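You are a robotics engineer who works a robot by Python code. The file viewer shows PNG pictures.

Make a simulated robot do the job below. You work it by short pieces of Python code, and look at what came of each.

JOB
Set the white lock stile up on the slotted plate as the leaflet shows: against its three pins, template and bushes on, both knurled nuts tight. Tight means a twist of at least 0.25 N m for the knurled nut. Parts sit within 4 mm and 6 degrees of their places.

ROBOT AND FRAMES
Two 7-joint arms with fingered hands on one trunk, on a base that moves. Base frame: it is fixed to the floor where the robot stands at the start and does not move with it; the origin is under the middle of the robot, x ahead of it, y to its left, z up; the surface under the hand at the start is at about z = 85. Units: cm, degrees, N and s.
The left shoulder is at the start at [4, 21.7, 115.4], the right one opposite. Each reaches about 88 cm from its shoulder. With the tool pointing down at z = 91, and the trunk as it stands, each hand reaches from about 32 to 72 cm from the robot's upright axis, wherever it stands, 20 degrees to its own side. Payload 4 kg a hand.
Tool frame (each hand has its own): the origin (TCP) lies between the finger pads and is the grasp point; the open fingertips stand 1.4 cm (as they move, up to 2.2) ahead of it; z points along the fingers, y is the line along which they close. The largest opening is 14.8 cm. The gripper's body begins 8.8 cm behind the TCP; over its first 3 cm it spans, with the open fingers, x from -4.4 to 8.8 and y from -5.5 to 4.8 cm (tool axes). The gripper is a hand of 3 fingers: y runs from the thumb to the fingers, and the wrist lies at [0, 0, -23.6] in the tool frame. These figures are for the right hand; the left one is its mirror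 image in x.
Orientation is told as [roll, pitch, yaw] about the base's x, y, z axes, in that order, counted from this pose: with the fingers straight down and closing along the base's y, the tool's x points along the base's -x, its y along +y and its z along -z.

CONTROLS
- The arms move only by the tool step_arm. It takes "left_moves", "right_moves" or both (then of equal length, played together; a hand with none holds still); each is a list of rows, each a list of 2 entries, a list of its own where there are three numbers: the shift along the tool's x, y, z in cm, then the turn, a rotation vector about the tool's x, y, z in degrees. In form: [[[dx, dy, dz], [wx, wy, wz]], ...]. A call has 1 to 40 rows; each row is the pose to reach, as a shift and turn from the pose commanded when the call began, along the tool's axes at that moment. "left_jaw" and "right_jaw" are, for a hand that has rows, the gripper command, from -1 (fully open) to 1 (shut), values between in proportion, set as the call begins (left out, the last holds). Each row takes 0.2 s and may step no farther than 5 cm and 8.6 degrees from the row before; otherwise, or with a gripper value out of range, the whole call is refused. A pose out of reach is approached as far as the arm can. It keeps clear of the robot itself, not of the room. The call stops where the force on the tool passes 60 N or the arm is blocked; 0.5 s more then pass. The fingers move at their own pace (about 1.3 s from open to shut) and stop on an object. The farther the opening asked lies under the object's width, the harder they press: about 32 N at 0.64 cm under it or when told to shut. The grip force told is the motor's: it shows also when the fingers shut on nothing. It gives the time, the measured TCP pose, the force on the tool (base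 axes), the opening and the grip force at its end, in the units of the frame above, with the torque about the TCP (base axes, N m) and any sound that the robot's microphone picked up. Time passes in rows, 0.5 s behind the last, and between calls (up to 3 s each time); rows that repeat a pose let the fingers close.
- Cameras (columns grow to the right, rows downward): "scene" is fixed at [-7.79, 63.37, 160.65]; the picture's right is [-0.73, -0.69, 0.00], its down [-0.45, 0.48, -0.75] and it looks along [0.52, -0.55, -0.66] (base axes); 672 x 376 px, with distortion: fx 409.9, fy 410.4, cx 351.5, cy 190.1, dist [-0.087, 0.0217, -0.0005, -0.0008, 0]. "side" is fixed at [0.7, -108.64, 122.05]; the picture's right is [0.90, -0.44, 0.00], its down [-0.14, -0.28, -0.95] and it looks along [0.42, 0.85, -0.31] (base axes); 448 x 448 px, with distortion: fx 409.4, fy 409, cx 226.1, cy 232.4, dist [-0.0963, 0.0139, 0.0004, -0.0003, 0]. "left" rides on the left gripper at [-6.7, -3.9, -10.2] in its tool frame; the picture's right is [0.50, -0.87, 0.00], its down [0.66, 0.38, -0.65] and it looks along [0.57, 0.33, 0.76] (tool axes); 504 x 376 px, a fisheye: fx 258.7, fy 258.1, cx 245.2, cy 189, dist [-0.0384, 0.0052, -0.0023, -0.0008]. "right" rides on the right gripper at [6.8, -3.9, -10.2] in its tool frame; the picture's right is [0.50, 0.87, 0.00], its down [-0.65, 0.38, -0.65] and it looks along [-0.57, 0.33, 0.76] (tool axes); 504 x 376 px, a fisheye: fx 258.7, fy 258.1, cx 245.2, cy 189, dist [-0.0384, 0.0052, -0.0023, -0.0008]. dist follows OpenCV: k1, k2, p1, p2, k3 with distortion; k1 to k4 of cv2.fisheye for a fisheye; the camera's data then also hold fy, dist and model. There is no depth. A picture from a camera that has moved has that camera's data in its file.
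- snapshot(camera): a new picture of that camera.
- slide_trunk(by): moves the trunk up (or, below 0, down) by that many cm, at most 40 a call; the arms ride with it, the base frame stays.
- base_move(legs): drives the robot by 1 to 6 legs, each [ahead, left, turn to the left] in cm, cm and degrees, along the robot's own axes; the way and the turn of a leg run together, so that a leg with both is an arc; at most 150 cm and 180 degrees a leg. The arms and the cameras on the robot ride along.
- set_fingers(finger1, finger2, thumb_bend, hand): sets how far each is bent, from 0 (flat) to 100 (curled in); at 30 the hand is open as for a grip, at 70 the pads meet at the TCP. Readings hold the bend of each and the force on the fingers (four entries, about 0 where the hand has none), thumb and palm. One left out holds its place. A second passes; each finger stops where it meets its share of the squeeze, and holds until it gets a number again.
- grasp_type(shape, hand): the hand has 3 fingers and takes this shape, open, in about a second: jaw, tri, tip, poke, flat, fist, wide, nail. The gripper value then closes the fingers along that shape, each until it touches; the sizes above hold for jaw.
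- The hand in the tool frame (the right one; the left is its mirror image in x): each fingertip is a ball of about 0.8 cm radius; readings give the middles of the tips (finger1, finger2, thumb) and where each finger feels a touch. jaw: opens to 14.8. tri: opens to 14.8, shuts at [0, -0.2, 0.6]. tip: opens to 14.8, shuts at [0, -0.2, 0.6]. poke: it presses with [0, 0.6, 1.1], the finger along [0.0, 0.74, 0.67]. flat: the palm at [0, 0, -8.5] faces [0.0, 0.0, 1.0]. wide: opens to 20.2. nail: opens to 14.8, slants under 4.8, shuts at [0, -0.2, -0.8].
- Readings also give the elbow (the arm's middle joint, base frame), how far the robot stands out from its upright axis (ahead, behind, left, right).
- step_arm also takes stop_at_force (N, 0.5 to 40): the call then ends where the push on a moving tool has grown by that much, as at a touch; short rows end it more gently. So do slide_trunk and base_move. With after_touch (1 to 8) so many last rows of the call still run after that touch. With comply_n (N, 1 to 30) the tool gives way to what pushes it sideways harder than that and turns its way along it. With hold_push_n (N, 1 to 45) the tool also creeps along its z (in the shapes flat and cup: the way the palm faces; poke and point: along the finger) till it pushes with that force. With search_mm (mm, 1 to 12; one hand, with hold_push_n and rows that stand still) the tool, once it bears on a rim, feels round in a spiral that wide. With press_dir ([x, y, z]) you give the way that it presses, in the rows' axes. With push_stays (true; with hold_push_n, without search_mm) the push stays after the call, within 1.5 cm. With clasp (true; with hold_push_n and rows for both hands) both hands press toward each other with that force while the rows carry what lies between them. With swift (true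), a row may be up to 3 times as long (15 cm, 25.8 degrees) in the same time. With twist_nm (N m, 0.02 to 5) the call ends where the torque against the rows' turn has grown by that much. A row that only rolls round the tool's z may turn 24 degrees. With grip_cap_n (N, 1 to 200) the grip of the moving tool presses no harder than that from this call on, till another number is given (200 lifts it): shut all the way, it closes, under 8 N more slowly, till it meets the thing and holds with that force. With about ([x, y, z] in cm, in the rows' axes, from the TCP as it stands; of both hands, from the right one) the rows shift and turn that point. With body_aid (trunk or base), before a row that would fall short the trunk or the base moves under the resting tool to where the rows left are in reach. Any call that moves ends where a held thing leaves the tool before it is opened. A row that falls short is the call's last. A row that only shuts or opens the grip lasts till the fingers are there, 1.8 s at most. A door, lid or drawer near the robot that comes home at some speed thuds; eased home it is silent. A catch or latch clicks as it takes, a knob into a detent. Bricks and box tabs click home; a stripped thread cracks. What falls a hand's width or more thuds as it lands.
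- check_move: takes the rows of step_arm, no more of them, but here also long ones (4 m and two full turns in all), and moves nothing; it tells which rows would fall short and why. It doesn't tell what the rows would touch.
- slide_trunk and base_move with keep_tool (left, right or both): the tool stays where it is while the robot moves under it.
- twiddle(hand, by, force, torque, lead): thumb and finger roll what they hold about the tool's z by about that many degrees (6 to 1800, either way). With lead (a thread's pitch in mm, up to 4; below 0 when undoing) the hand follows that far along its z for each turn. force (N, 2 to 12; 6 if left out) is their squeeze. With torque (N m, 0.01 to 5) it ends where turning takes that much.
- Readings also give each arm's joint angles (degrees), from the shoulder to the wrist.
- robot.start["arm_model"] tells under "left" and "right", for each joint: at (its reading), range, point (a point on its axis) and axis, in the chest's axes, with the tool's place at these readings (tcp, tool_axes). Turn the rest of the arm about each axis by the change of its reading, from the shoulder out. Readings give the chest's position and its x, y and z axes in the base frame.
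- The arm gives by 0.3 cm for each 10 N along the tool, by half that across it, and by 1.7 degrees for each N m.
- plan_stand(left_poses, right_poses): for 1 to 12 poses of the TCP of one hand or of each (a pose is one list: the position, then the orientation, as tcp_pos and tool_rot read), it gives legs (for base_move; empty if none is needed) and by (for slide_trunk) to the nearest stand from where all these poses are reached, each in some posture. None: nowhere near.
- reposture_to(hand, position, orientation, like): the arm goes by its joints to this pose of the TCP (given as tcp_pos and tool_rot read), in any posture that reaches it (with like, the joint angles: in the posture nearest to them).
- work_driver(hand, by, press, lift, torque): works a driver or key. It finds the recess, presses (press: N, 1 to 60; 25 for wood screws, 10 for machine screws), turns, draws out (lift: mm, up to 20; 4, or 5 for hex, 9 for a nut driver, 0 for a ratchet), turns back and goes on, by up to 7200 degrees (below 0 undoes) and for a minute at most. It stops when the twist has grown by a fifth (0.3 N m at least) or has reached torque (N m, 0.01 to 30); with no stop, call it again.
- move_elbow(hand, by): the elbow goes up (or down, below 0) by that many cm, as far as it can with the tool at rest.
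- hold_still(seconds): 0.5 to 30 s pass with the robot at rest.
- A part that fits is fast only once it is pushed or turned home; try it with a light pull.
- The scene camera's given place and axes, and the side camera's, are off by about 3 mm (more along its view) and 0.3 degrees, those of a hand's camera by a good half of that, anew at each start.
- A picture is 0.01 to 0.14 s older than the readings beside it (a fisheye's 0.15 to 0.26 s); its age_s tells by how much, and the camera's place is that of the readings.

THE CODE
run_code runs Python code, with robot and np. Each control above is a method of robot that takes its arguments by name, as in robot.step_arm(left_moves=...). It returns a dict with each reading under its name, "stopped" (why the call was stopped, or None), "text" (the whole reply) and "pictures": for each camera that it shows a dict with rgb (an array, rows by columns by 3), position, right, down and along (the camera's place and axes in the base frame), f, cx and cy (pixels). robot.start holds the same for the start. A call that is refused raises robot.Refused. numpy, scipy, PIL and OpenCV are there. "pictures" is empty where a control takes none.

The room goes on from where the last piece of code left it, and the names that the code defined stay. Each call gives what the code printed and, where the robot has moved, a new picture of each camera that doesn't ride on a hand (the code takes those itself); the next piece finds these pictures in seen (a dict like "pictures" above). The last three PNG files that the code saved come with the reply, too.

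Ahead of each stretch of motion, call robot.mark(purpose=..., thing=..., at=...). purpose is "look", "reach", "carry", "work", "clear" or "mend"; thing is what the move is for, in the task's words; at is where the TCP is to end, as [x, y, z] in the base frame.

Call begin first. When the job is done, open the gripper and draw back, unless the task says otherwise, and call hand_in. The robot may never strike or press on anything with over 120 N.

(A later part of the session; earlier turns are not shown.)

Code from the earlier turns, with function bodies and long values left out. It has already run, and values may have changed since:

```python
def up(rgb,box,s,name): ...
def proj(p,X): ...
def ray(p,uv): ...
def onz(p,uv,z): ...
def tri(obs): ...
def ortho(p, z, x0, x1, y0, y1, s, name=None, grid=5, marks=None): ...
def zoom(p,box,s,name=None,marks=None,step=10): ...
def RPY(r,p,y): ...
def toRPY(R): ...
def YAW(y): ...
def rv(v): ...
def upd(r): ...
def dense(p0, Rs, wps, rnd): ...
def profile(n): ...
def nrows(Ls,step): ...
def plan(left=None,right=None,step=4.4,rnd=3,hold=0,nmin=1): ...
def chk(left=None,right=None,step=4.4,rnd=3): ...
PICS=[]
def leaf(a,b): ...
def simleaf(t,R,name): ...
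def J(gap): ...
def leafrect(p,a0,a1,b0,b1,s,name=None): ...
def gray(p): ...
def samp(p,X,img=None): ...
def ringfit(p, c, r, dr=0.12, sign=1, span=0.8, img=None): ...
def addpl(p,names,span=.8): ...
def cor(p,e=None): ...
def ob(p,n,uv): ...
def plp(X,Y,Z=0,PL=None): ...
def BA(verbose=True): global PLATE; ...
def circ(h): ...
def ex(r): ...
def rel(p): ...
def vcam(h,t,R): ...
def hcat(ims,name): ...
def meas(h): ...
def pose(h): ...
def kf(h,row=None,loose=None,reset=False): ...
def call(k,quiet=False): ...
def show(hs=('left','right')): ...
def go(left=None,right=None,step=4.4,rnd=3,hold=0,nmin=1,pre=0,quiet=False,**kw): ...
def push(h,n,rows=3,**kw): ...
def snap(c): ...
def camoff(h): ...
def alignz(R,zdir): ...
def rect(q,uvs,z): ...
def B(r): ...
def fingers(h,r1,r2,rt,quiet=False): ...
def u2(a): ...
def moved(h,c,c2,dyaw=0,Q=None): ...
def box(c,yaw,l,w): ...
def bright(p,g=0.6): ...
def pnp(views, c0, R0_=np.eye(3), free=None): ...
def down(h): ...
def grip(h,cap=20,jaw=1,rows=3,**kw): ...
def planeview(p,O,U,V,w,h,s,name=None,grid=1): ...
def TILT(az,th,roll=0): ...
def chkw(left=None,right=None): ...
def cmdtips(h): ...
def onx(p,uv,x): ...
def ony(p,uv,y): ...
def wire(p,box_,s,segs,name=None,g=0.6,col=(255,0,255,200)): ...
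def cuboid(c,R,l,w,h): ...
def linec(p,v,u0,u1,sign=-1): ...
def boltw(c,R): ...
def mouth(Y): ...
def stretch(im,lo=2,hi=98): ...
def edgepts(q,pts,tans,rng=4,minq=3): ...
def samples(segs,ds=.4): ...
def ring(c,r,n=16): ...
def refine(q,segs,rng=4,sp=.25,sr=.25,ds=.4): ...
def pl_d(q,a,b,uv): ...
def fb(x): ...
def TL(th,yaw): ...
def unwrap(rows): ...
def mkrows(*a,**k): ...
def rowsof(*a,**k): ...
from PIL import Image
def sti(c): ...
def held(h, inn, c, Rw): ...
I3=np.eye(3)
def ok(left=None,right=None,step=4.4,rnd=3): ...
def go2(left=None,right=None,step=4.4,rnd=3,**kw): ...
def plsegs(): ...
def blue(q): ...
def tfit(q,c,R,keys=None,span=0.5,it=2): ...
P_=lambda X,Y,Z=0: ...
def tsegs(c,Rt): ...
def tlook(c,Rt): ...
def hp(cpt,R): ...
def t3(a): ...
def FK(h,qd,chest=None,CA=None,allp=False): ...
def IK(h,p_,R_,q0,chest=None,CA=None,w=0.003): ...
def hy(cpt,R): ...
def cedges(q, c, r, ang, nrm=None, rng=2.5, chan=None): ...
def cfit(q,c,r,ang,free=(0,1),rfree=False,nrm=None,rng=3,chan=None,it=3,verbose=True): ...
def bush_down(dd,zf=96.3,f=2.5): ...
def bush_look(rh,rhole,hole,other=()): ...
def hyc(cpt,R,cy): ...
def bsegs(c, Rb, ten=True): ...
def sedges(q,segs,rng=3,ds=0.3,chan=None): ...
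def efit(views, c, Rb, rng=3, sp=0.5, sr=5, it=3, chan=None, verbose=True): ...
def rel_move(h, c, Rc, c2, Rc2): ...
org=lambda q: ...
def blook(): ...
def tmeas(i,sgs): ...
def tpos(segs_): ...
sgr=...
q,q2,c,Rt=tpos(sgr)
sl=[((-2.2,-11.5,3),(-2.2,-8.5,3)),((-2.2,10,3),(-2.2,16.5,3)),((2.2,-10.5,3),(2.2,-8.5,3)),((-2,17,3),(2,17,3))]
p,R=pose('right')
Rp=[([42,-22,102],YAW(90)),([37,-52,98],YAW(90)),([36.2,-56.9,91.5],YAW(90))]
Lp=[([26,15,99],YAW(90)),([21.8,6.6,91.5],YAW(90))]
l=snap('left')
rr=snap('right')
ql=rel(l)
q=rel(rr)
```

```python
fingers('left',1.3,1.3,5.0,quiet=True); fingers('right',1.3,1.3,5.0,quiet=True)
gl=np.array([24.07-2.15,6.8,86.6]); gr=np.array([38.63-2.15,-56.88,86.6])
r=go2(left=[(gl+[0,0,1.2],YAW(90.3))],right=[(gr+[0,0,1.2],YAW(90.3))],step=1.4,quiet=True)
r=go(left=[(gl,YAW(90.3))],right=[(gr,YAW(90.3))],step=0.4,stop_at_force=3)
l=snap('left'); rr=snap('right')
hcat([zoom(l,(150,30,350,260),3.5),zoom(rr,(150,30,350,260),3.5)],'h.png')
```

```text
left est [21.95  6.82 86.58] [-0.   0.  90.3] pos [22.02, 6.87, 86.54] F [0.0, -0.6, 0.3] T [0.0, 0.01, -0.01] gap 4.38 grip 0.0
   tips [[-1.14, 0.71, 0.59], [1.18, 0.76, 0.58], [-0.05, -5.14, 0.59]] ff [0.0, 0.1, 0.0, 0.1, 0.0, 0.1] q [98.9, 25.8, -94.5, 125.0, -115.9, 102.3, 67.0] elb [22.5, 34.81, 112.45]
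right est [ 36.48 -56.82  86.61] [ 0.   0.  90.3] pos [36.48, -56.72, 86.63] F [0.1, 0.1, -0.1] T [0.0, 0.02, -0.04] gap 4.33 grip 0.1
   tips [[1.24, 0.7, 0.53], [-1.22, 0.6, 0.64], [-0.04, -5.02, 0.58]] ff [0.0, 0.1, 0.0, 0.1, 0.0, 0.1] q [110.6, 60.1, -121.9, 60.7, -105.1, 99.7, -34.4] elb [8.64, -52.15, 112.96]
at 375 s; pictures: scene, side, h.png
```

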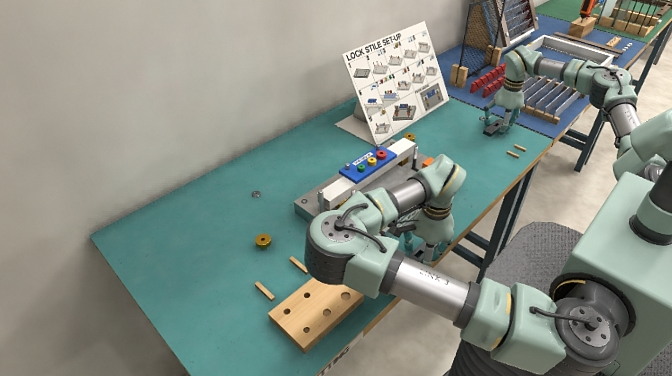

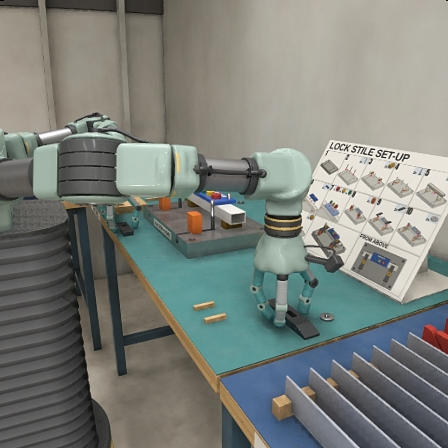

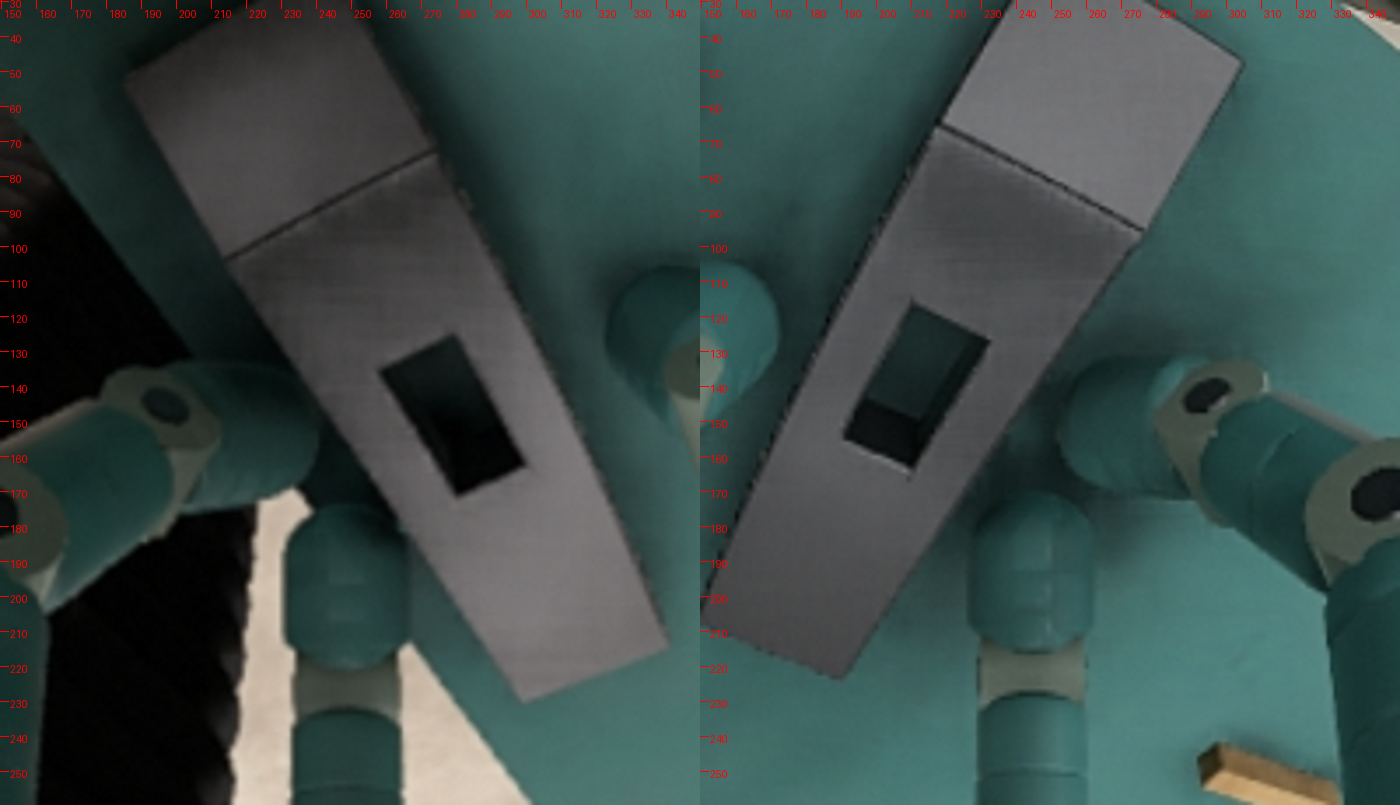

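```python
CT=1.4
cl_=[((-6,-1.5,0),(3.3,-1.5,0)),((-6,1.5,0),(3.3,1.5,0)),((-6.2,-1.4,0),(-6.2,1.4,0)),((-1.1,-0.575,0),(1.1,-0.575,0)),((-1.1,0.575,0),(1.1,0.575,0)),((-1.2,-0.5,0),(-1.2,0.5,0)),((1.2,-0.5,0),(1.2,0.5,0))]
def csegs(c,Rc):
    sg=cuboid(c-CT*Rc[:,2],Rc,12.4,3.0,CT)+cuboid(c-CT*Rc[:,2],Rc,2.4,1.15,CT); return sg
CI={}
for h,pic,c0,yaw in (('left',l,[24.07,7.2,86.35],90.3),('right',rr,[38.63,-57.3,86.35],-89.7)):
    q=rel(pic); p,R=pose(h)
    c,Rc=efit([(q,cl_)],c0,rv([0,0,yaw]),rng=6,sr=1); c,Rc=efit([(q,cl_)],c,Rc,rng=3,sr=1)
    CI[h]=(R.T@(c-p),R.T@Rc); print(h,CI[h][0].round(2))
W={}
for h in CI:
    p,R=pose(h); e=CI[h][0]; sx=0.42*np.sign(e[0])
    W[h]=[(p+R@np.array([e[0]-sx,e[1]+1.9,0.1]),R)]; print(W[h][0][0]-p)
r=go(left=W['left'],right=W['right'],left_jaw=1,right_jaw=1,grip_cap_n=22,step=0.15,hold=6)
```

```text
efit [23.92  7.03 86.04] [-0.9  0.3 90.2] n 89 res 0.25
efit [23.92  7.03 86.04] [-1.   0.2 90.2] n 89 res 0.26
left [-0.19 -1.97  0.54]
efit [ 38.64 -57.11  85.71] [  2.7   2.2 -90.4] n 91 res 0.31
efit [ 38.64 -57.12  85.71] [  2.9   2.2 -90.4] n 91 res 0.37
right [ 0.31 -2.16  0.9 ]
[ 0.07392931 -0.22541377 -0.09986119]
[ 0.2575093   0.11453715 -0.10016645]
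   left_mean force [-0.17, 0.29, 1.33]
   left_touch [None, None, [0.0, -3.46, 0.49]]
   right_mean force [-0.11, -1.96, 2.99]
   right_touch [None, None, [-0.02, -3.41, 0.42]]
left est [22.02  6.57 86.45] [ 0.   0.1 90.3] pos [21.99, 6.5, 86.36] F [0.1, 0.4, -0.4] T [0.02, 0.0, 0.01] gap 2.92 grip 21.4
   tips [[-0.55, 0.17, 0.53], [0.48, 0.16, 0.5], [0.07, -3.71, 0.45]] ff [0.0, 0.0, 0.0, 0.1, 20.0, 0.0] q [98.8, 25.4, -94.5, 124.6, -116.0, 102.2, 67.1] elb [22.83, 34.58, 112.34]
right est [ 36.7  -56.68  86.5 ] [ 0.   0.  90.3] pos [36.59, -56.6, 86.47] F [1.5, -1.2, 2.0] T [-0.01, 0.01, -0.04] gap 3.01 grip 22.0
   tips [[0.45, 0.06, 0.39], [-0.5, 0.0, 0.43], [0.02, -3.88, 0.59]] ff [0.1, 0.0, 0.0, 0.1, 19.8, 0.0] q [110.1, 59.7, -121.7, 60.2, -104.9, 99.3, -34.2] elb [8.98, -51.67, 112.89]
at 377 s; pictures: scene, side
```

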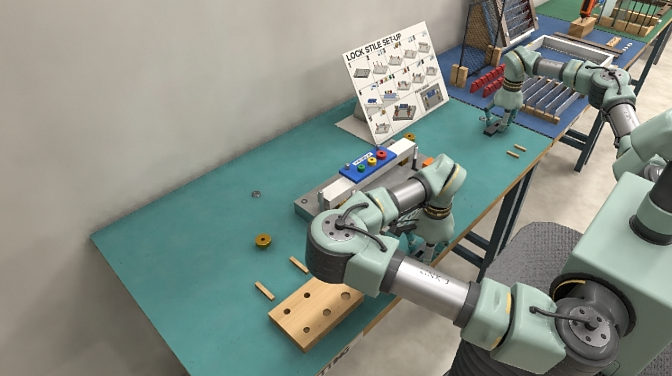

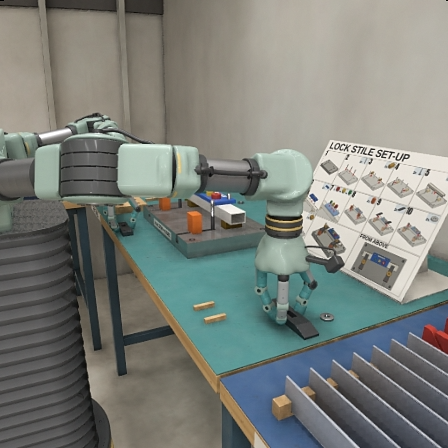

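```python
pre={}
for h in ('left','right'):
    pic=snap(h); pre[h]=rel(pic)
robot.mark(purpose='carry',thing='strap clamps',at=[42.3,-16.85,95.4])
pl,Rl=pose('left'); p,R=pose('right')
r=go(left=[(pl+[0,0,2.6],Rl)],right=[(p+[0,0,2.6],R)],step=0.9)
l=snap('left'); rr=snap('right'); d=snap('side')
hcat([zoom(pre['left'],(150,20,350,260),3),zoom(l,(150,20,350,260),3)],'a.png')
hcat([zoom(pre['right'],(150,20,350,260),3),zoom(rr,(150,20,350,260),3)],'b.png')
zoom(cor(d),(255,275,335,345),11,'c.png')
```

```text
left_touch [None, None, [-0.02, -3.45, 0.49]]
   right_touch [None, None, [0.03, -3.33, 0.49]]
left est [22.03  6.58 89.05] [ 0.   0.1 90.3] pos [22.08, 6.62, 89.04] F [0.1, -0.5, -2.8] T [-0.04, 0.07, 0.01] gap 2.94 grip 22.0
   tips [[-0.5, 0.24, 0.59], [0.56, 0.2, 0.6], [0.07, -3.71, 0.45]] ff [0.1, 0.0, 0.1, 0.1, 19.4, 0.1] q [101.5, 25.5, -92.5, 124.0, -112.9, 104.1, 65.5] elb [22.45, 34.71, 114.03]
right est [ 36.73 -56.67  89.06] [ 0.1  0.  90.3] pos [36.81, -56.63, 88.94] F [0.0, 0.3, -3.2] T [-0.01, 0.07, 0.0] gap 2.92 grip 22.0
   tips [[0.41, 0.06, 0.6], [-0.57, 0.1, 0.63], [0.02, -3.88, 0.59]] ff [0.0, 0.0, 0.0, 0.0, 18.6, 0.0] q [113.4, 59.1, -122.7, 59.2, -105.9, 103.2, -36.6] elb [8.79, -51.75, 114.0]
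at 378 s; pictures: scene, side, a.png, b.png, c.png
```

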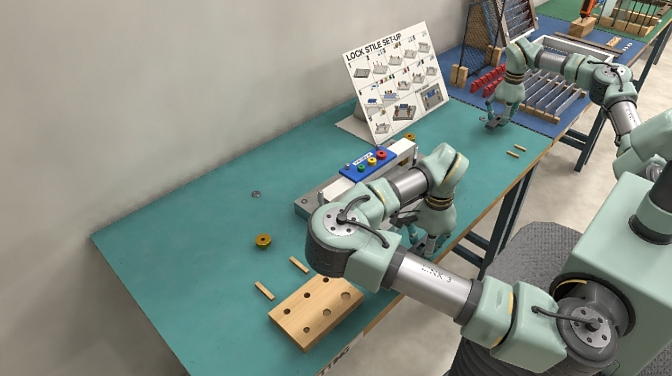

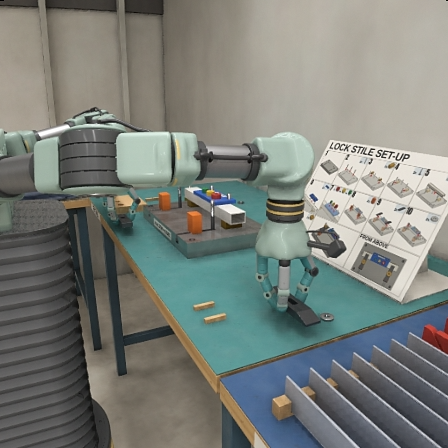

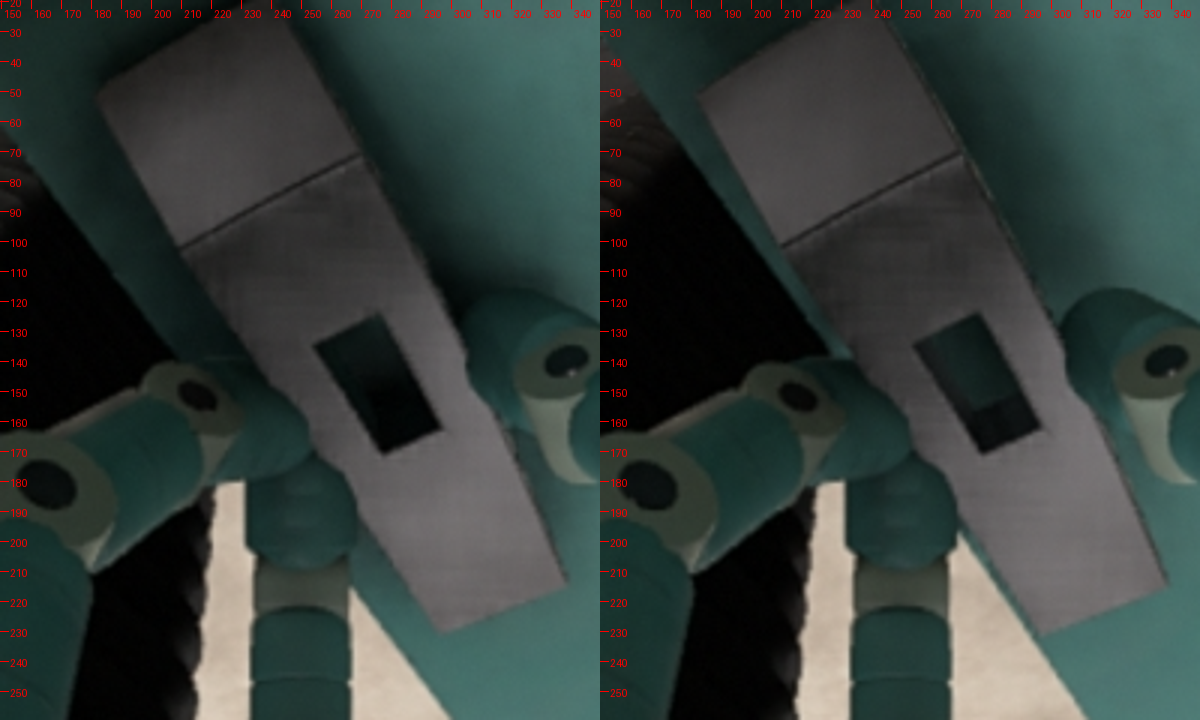

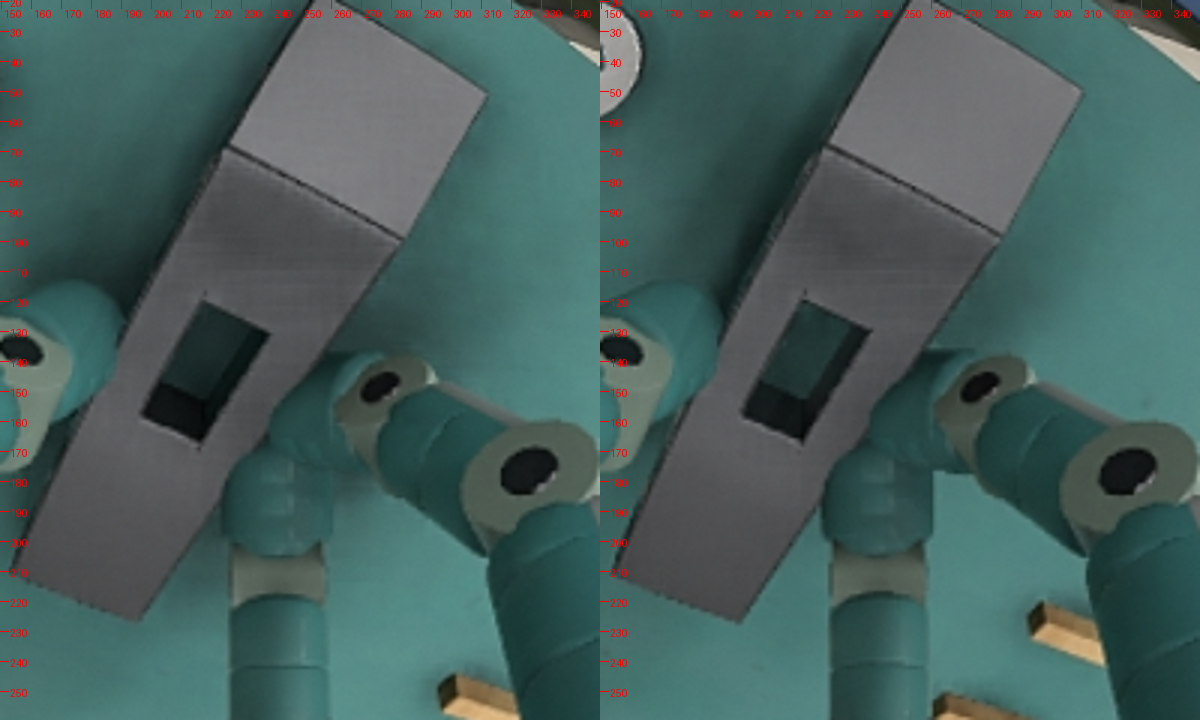

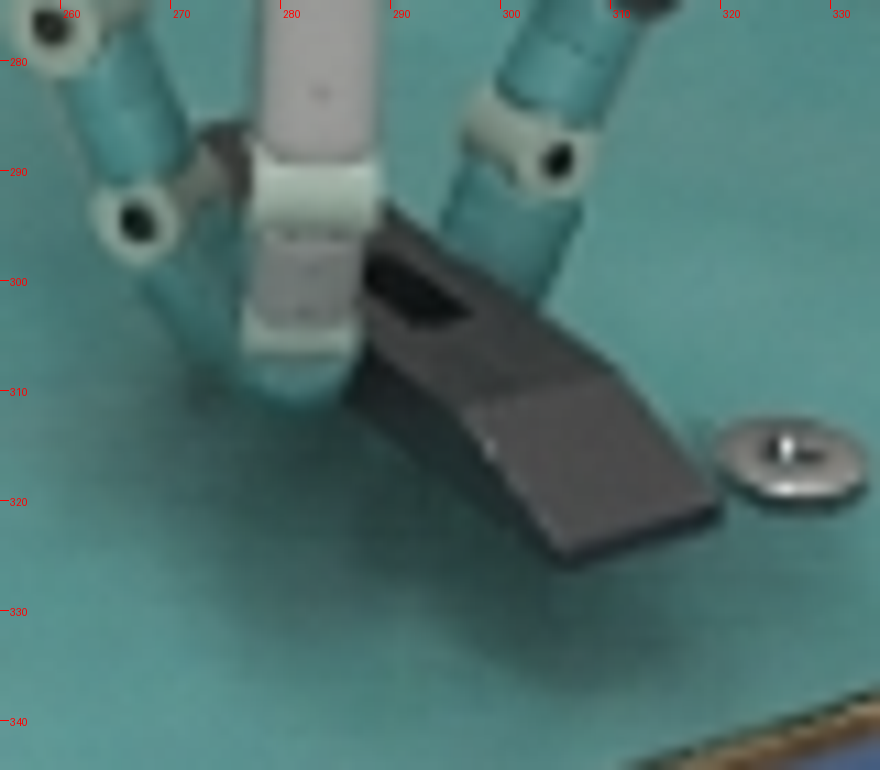

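```python
ids=[i for i,x in enumerate(PICS) if x['cam'] in('left','right')][-8:]
print([(i,PICS[i]['cam'],PICS[i]['position'].round(1)) for i in ids])
CT=1.3
uvL={'hole':[(254.3,134.8),(276.7,124),(297.7,162.7),(277.7,171.3)],'heel':[(297.3,231),(339.7,215)],'bev':[(209.7,102.3),(270.5,71)]}
uvR={'hole':[(218,119.3),(240,130.7),(216.7,167),(196.7,157.7)],'heel':[(196,226.7),(154.5,210.5)],'bev':[(226.3,68.3),(283.7,99.3)]}
pp={'left':np.array([22.02,6.57,86.45]),'right':np.array([36.7,-56.68,86.5])}
for h,uv,yaw in (('left',uvL,90.3),('right',uvR,-89.7)):
    q=pre[h]; X={k:np.array([onz(q,u,86.3) for u in v]) for k,v in uv.items()}
    print(h,{k:v[:,:2].round(2).tolist() for k,v in X.items()})
    c=X['hole'].mean(0); ax=X['bev'].mean(0)-X['heel'].mean(0); yw=np.degrees(np.arctan2(ax[1],ax[0])); print(c.round(2),round(yw,1),np.linalg.norm(X['heel'].mean(0)-c).round(2))
    R=YAW(90.3); CI[h]=(R.T@(c-pp[h]),R.T@rv([0,0,yw])); print(CI[h][0].round(2))
PLc=held('left',CI['left'],[42.73,10.04,93.85+CT],I3); PRc=held('right',CI['right'],[42.73,-14.96,93.85+CT],I3)
print(PLc[0],toRPY(PLc[1]),PRc[0],toRPY(PRc[1]))
Lp=[([22.5,7,97],YAW(80)),([28,9.5,101.5],YAW(50)),(PLc[0]+[-2,0,6],YAW(8)),(PLc[0]+[0,0,4.2],PLc[1])]
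Rp=[([37,-54,98],YAW(98)),([40,-35,102],YAW(135)),(PRc[0]+[-0.3,-3,6],YAW(174)),(PRc[0]+[0,0,4.2],PRc[1])]
print(ok(left=Lp,right=Rp),ok(left=Lp+[PLc],right=Rp+[PRc]))
```

```text
[(233, 'left', array([ 26. ,  13.4, 101.4])), (234, 'right', array([ 40.3, -63.6, 101.5])), (235, 'left', array([26. , 13.6, 96.8])), (236, 'right', array([ 40.4, -63.3,  96.8])), (237, 'left', array([26. , 13.4, 96.8])), (238, 'right', array([ 40.6, -63.4,  96.8])), (239, 'left', array([26.1, 13.4, 99.2])), (240, 'right', array([ 40.8, -63.4,  99.2]))]
left {'hole': [[23.4, 8.31], [24.54, 8.32], [24.54, 5.89], [23.43, 5.89]], 'heel': [[22.54, 0.94], [25.43, 0.92]], 'bev': [[22.54, 10.69], [25.44, 10.66]]}
[23.98  7.1  86.3 ] 90.0 6.17
[-0.52 -1.96  0.15]
right {'hole': [[39.18, -58.57], [38.01, -58.55], [38.01, -56.12], [39.16, -56.14]], 'heel': [[37.1, -51.2], [39.97, -51.19]], 'bev': [[40.02, -60.9], [37.16, -60.93]]}
[ 38.59 -57.34  86.3 ] -89.7 6.15
[ 0.67 -1.89  0.2 ]
[42.19865285 11.99727936 95.3       ] [0.         0.         0.33282387] [ 42.05556324 -16.84549559  95.35      ] [  0.           0.         179.96600517]
True True
at 378 s; pictures: scene, side
```

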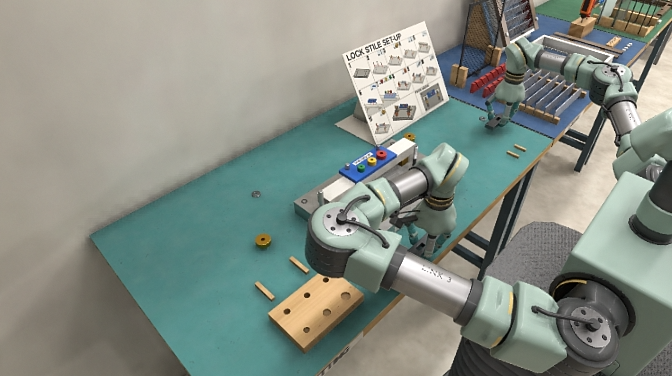

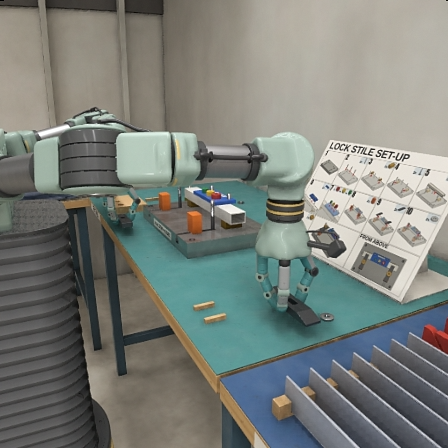

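```python
Lp[-1]=(PLc[0]+[0.3,0,3.6],PLc[1]); Rp[-1]=(PRc[0]+[0.3,0,3.6],PRc[1])
r=go2(left=Lp,right=Rp,step=3.4,rnd=2)
l=snap('left'); rr=snap('right')
ims=[]
for h,pic,y in (('left',l,10.04),('right',rr,-14.96)):
    q=rel(pic); sg=ring(np.array([42.83,y,96.75]),0.5)+plsegs()+bsegs(np.array([37.73,y,88.85]),I3,False)
    ims.append(wire(q,(0,0,504,376),1.7,sg))
hcat(ims,'a.png')
hcat([zoom(bright(l,0.6) if False else l,(240,110,310,185),10),zoom(rr,(185,105,255,180),10)],'b.png')
```

```text
left_touch [None, None, [0.0, -3.37, 0.58]]
   right_touch [None, None, [0.02, -3.41, 0.49]]
left est [42.49 11.99 99.24] [ 0.2 -0.2  0.5] pos [42.49, 11.99, 99.29] F [0.4, -0.4, -3.3] T [0.06, -0.01, -0.01] gap 2.94 grip 21.8
   tips [[-0.5, 0.24, 0.59], [0.56, 0.2, 0.6], [0.07, -3.71, 0.45]] ff [0.0, 0.0, 0.0, 0.0, 19.2, 0.0] q [115.4, 19.3, -107.0, 71.3, -100.6, 109.5, -76.4] elb [21.2, 31.04, 121.68]
right est [ 42.2  -16.68  99.03] [ -0.3  -0.  180. ] pos [42.19, -16.66, 99.04] F [0.3, 0.7, -3.1] T [-0.08, -0.04, 0.0] gap 2.92 grip 22.1
   tips [[0.41, 0.06, 0.6], [-0.57, 0.1, 0.63], [0.02, -3.88, 0.59]] ff [0.1, 0.0, 0.1, 0.0, 18.5, 0.1] q [117.4, 24.9, -111.1, 74.4, -98.0, 107.0, -79.6] elb [19.71, -34.3, 122.27]
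at 383 s; pictures: scene, side, a.png, b.png
```

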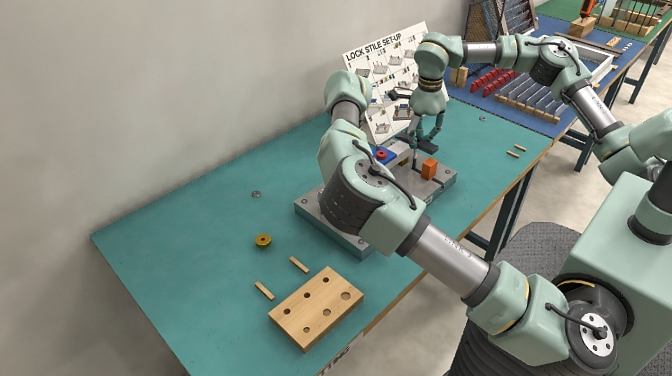

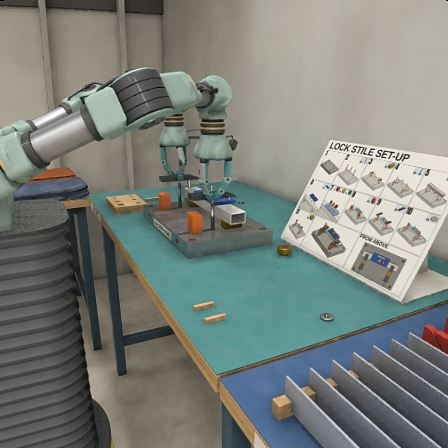

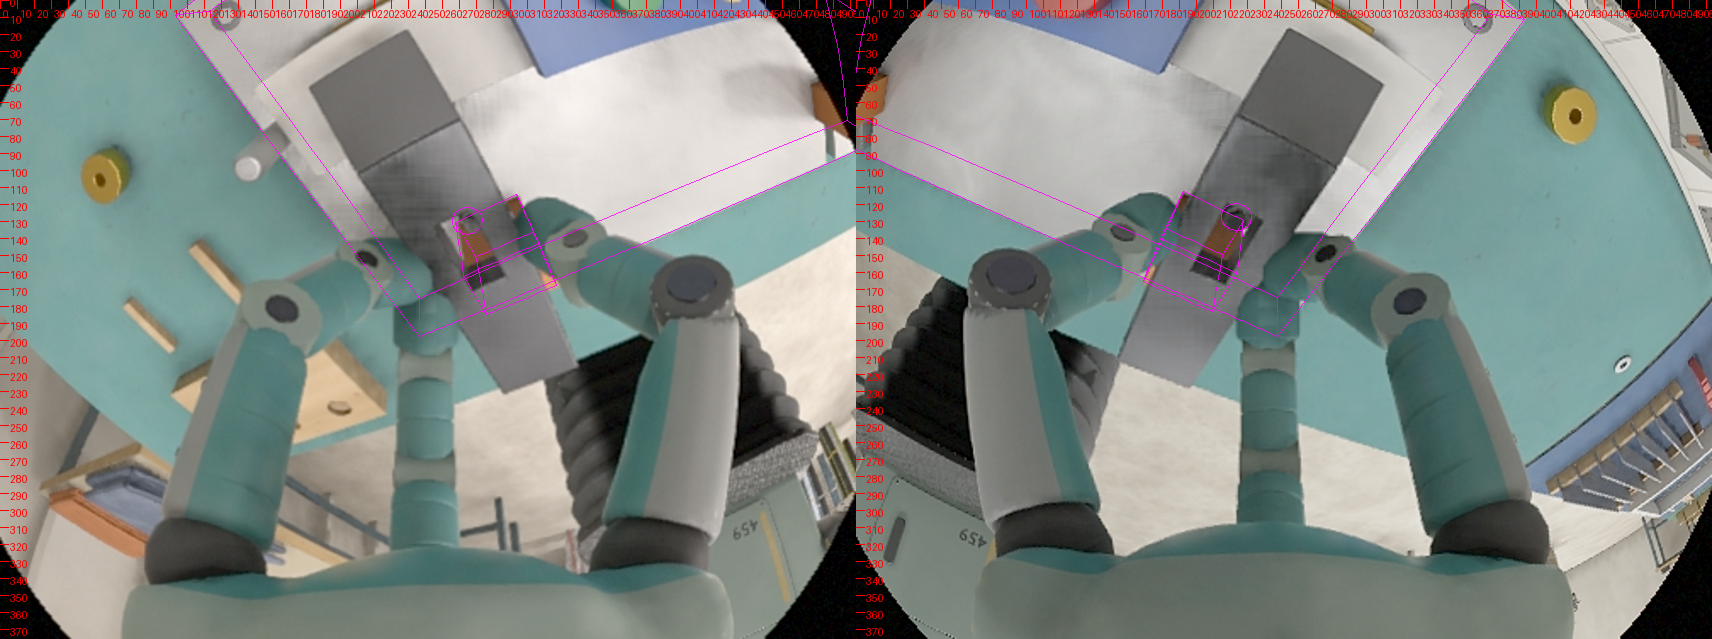

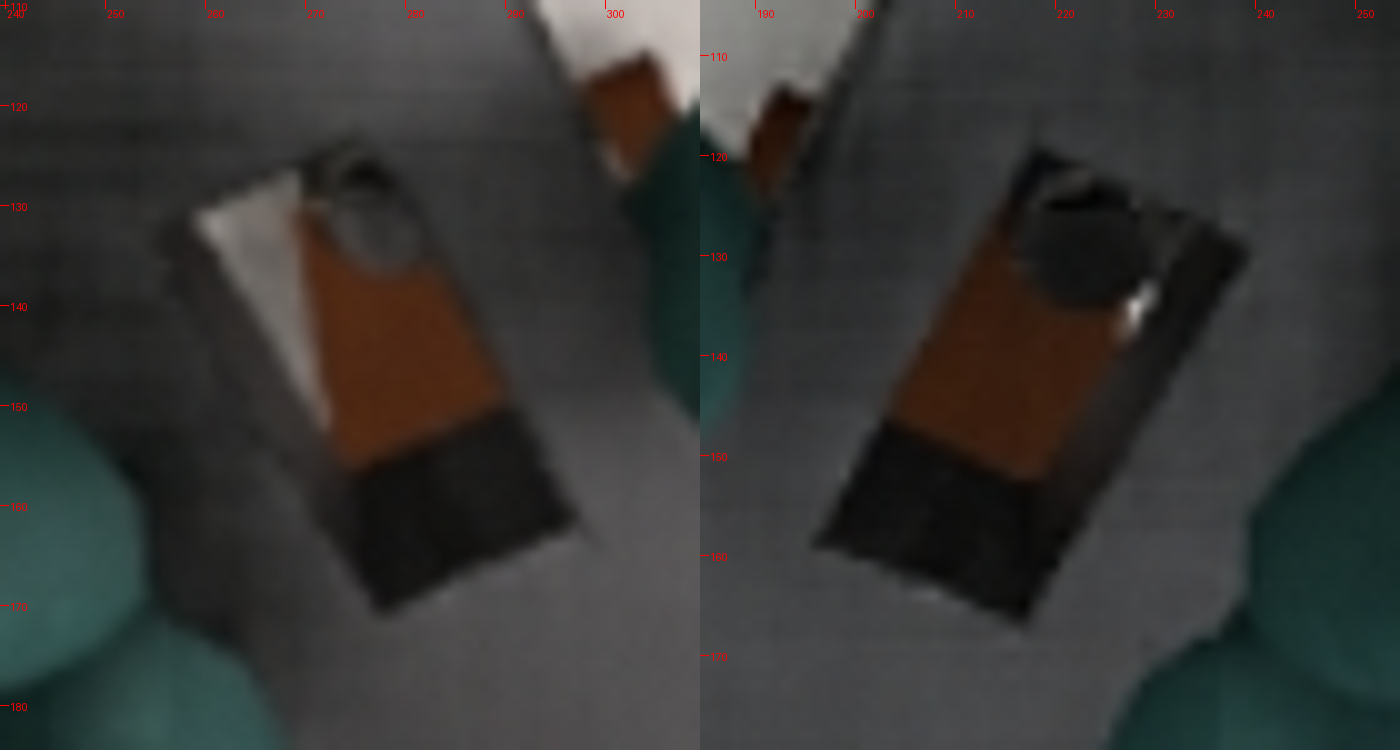

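```python
QQ={}
for h,pic,bu,hu,sgs in (('left',l,(279.3,131),[(254.3,134.8),(276.3,123.5),(297.3,162),(277.7,171.3)],[(P_(-1,20),P_(7,20)),(P_(-12,1),P_(-12,7)),(P_(-8,20),P_(-3,20))]),
                        ('right',rr,(223.3,129.3),[(218,119),(240,129.8),(217,167),(195.7,158.7)],[(P_(-1,-20),P_(7,-20)),(P_(-12,-7),P_(-12,-1)),(P_(-8,-20),P_(-3,-20))])):
    q=rel(pic); p,R=pose(h); q2=refine(q,sgs,rng=6); q2=refine(q2,sgs,rng=3)
    dq=q2['position']-q['position']; c=p+R@CI[h][0]+dq
    hc=np.mean([onz(q2,u,c[2]) for u in hu],0); b=onz(q2,bu,96.75)
    print(h,'hole',c.round(2),hc.round(2),'bolt',b.round(2)); QQ[h]=(q2,hc,b)
    ims.append(wire(q2,(bu[0]-25,bu[1]-25,bu[0]+25,bu[1]+25),13,ring(b,0.4,24)+ring(b-[0,0,0.1],0.5,24),g=0.5,col=(255,0,255,110)))
hcat(ims[-2:],'a.png')
```

```text
refine n 31 med 0.01 dpos [ 0.04  0.06 -0.01] drot [-0.   -0.04 -0.  ]
refine n 31 med 0.0 dpos [ 0.  0. -0.] drot [-0.   -0.01  0.01]
left hole [43.08 10.1  99.08] [43.1  10.11 99.08] bolt [42.67  9.91 96.75]
Traceback (most recent call last):
  File "code176", line 8, in <module>
    ims.append(wire(q2,(bu[0]-25,bu[1]-25,bu[0]+25,bu[1]+25),13,ring(b,0.4,24)+ring(b-[0,0,0.1],0.5,24),g=0.5,col=(255,0,255,110)))
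               ~~~~^^^^^^^^^^^^^^^^^^^^^^^^^^^^^^^^^^^^^^^^^^^^^^^^^^^^^^^^^^^^^^^^^^^^^^^^^^^^^^^^^^^^^^^^^^^^^^^^^^^^^^^^^^^^^^^
  File "code61", line 3, in wire
    im=zoom(bright(p,g),box_,s); d=ImageDraw.Draw(im,'RGBA')
  File "code2", line 61, in zoom
    for u in range(-(-box[0]//step)*step,box[2],step):
             ~~~~~^^^^^^^^^^^^^^^^^^^^^^^^^^^^^^^^^^^
TypeError: 'float' object cannot be interpreted as an integer
at 383 s; pictures: none, as the robot has not moved
```

```python
ims=[]
SGL=[(P_(-1,20),P_(7,20)),(P_(-12,1),P_(-12,7)),(P_(-8,20),P_(-3,20))]; SGR=[(P_(-1,-20),P_(7,-20)),(P_(-12,-7),P_(-12,-1)),(P_(-8,-20),P_(-3,-20))]
for h,pic,bu,hu,sgs in (('left',l,(279.3,131),[(254.3,134.8),(276.3,123.5),(297.3,162),(277.7,171.3)],SGL),
                        ('right',rr,(223.3,129.3),[(218,119),(240,129.8),(217,167),(195.7,158.7)],SGR)):
    q=rel(pic); p,R=pose(h); q2=refine(q,sgs,rng=6); q2=refine(q2,sgs,rng=3)
    dq=q2['position']-q['position']; c=p+R@CI[h][0]+dq
    hc=np.mean([onz(q2,u,c[2]) for u in hu],0); b=onz(q2,bu,96.75)
    print(h,'hole',c.round(2),hc.round(2),'bolt',b.round(2)); QQ[h]=(q2,hc,b)
    u0,v0=int(bu[0]),int(bu[1])
    ims.append(wire(q2,(u0-25,v0-25,u0+25,v0+25),13,ring(b,0.4,24)+ring(b-[0,0,0.1],0.5,24),g=0.5,col=(255,0,255,110)))
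hcat(ims,'a.png')
```

```text
refine n 31 med 0.01 dpos [ 0.04  0.06 -0.01] drot [-0.   -0.04 -0.  ]
refine n 31 med 0.0 dpos [ 0.  0. -0.] drot [-0.   -0.01  0.01]
left hole [43.08 10.1  99.08] [43.1  10.11 99.08] bolt [42.67  9.91 96.75]
refine n 37 med 0.03 dpos [-0.01  0.04 -0.01] drot [-0.02  0.02 -0.08]
refine n 37 med 0.0 dpos [-0.  0. -0.] drot [-0. -0. -0.]
right hole [ 42.87 -14.75  98.83] [ 42.86 -14.74  98.83] bolt [ 42.71 -14.98  96.75]
at 383 s; pictures: a.png
```

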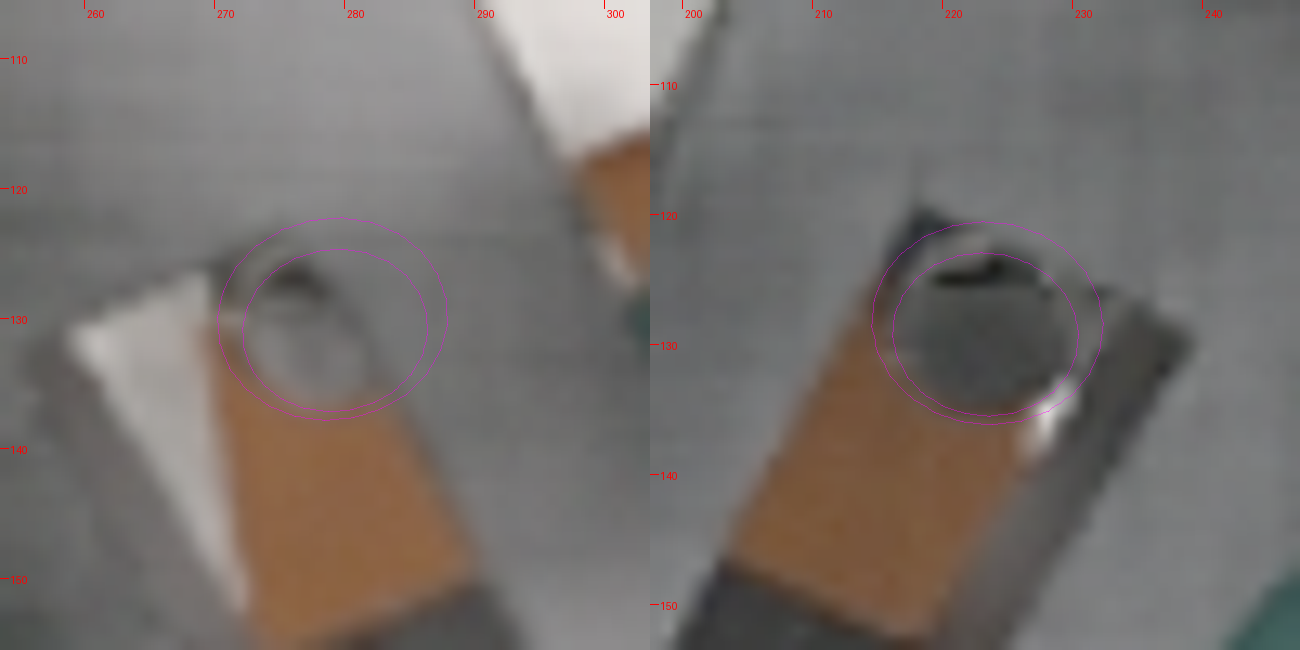

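```python
pl,Rl=pose('left'); p,R=pose('right')
dl=np.array([-0.37,-0.2,0]); dr=np.array([-0.13,-0.24,0])
zl=95.15-99.08; zr=95.15-98.83
r=go(left=[(pl+dl+[0,0,-0.65],Rl),(pl+dl+[0,0,zl-0.15],Rl)],right=[(p+dr+[0,0,-0.45],R),(p+dr+[0,0,zr-0.15],R)],step=0.28,rnd=0.08,stop_at_force=4.5)
l=snap('left'); rr=snap('right')
hcat([zoom(l,(160,10,360,250),3.5),zoom(rr,(135,10,335,250),3.5)],'b.png')
```

```text
STOPPED stopped in row 7 (right hand): the force on the tool changed by as much as was asked; the commanded pose now l
   left_touch [None, None, [0.0, -3.38, 0.45]]
   right_touch [None, None, [-0.04, -3.36, 0.49]]
left est [42.22 11.82 98.1 ] [ 0.2 -0.2  0.5] pos [42.05, 11.71, 98.12] F [0.3, 0.5, -2.9] T [0.07, 0.03, 0.02] gap 2.94 grip 21.7
   tips [[-0.5, 0.24, 0.59], [0.56, 0.2, 0.6], [0.07, -3.71, 0.45]] ff [0.0, 0.0, 0.0, 0.1, 19.0, 0.0] q [114.4, 19.7, -106.6, 73.4, -101.0, 108.2, -74.0] elb [21.26, 31.23, 121.11]
right est [ 42.07 -16.94  98.26] [ -0.5  -0.  180. ] pos [41.96, -17.16, 98.28] F [-0.3, -0.1, -1.1] T [-0.03, -0.01, 0.01] gap 2.92 grip 22.2
   tips [[0.41, 0.06, 0.6], [-0.57, 0.1, 0.63], [0.02, -3.88, 0.59]] ff [0.0, 0.0, 0.0, 0.1, 18.9, 0.0] q [117.0, 25.9, -111.0, 75.6, -98.1, 106.3, -79.0] elb [19.82, -35.26, 121.85]
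at 385 s; pictures: scene, side, b.png
```

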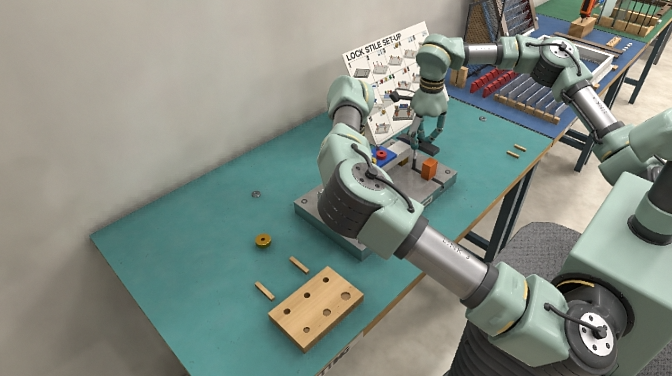

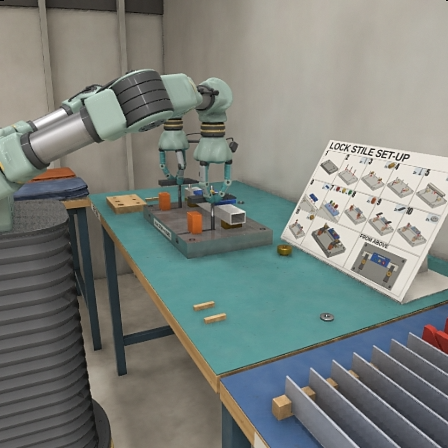

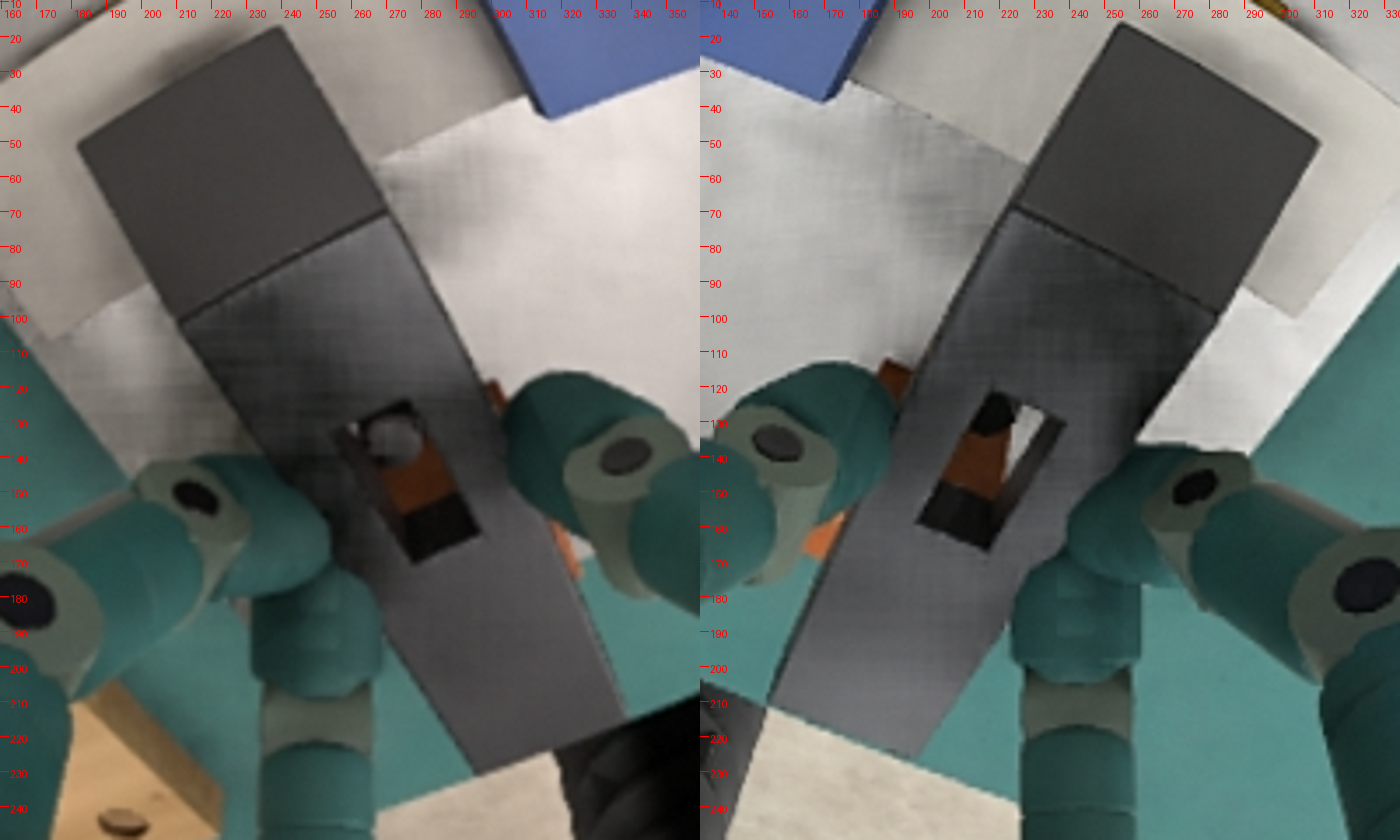

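```python
def clook(h,bu=None,hu=None,pic=None):
    pic=pic or snap(h); q=rel(pic); p,R=pose(h); sgs=SGL if h=='left' else SGR
    q2=refine(q,sgs,rng=6); q2=refine(q2,sgs,rng=3); dq=q2['position']-q['position']; c=p+R@CI[h][0]+dq
    print(h,'hole',c.round(2))
    if bu is not None: print('bolt',onz(q2,bu,96.75).round(2))
    return q2,c
q2,c=clook('right',(214.5,126.8),pic=rr); q3,c3=clook('left',(272.7,135.3),pic=l)
a=wire(q2,(192,105,247,170),12,ring(onz(q2,(214.5,126.8),96.75),0.4,24),g=0.5,col=(255,0,255,110))
b=wire(q3,(247,110,302,175),12,ring(onz(q3,(272.7,135.3),96.75),0.4,24),g=0.5,col=(255,0,255,110)); hcat([b,a],'a.png')
```

```text
refine n 35 med 0.01 dpos [-0.11 -0.13  0.15] drot [-0.03 -0.    0.05]
refine n 35 med 0.0 dpos [-0.  0.  0.] drot [-0.   -0.01  0.02]
right hole [ 42.62 -15.19  98.23]
bolt [ 42.67 -14.84  96.75]
refine n 30 med 0.02 dpos [-0.09 -0.1   0.03] drot [-0.03  0.03  0.04]
refine n 31 med 0.05 dpos [-0. -0.  0.] drot [ 0.    0.01 -0.02]
left hole [42.66  9.76 97.97]
bolt [42.77  9.82 96.75]
at 385 s; pictures: a.png
```

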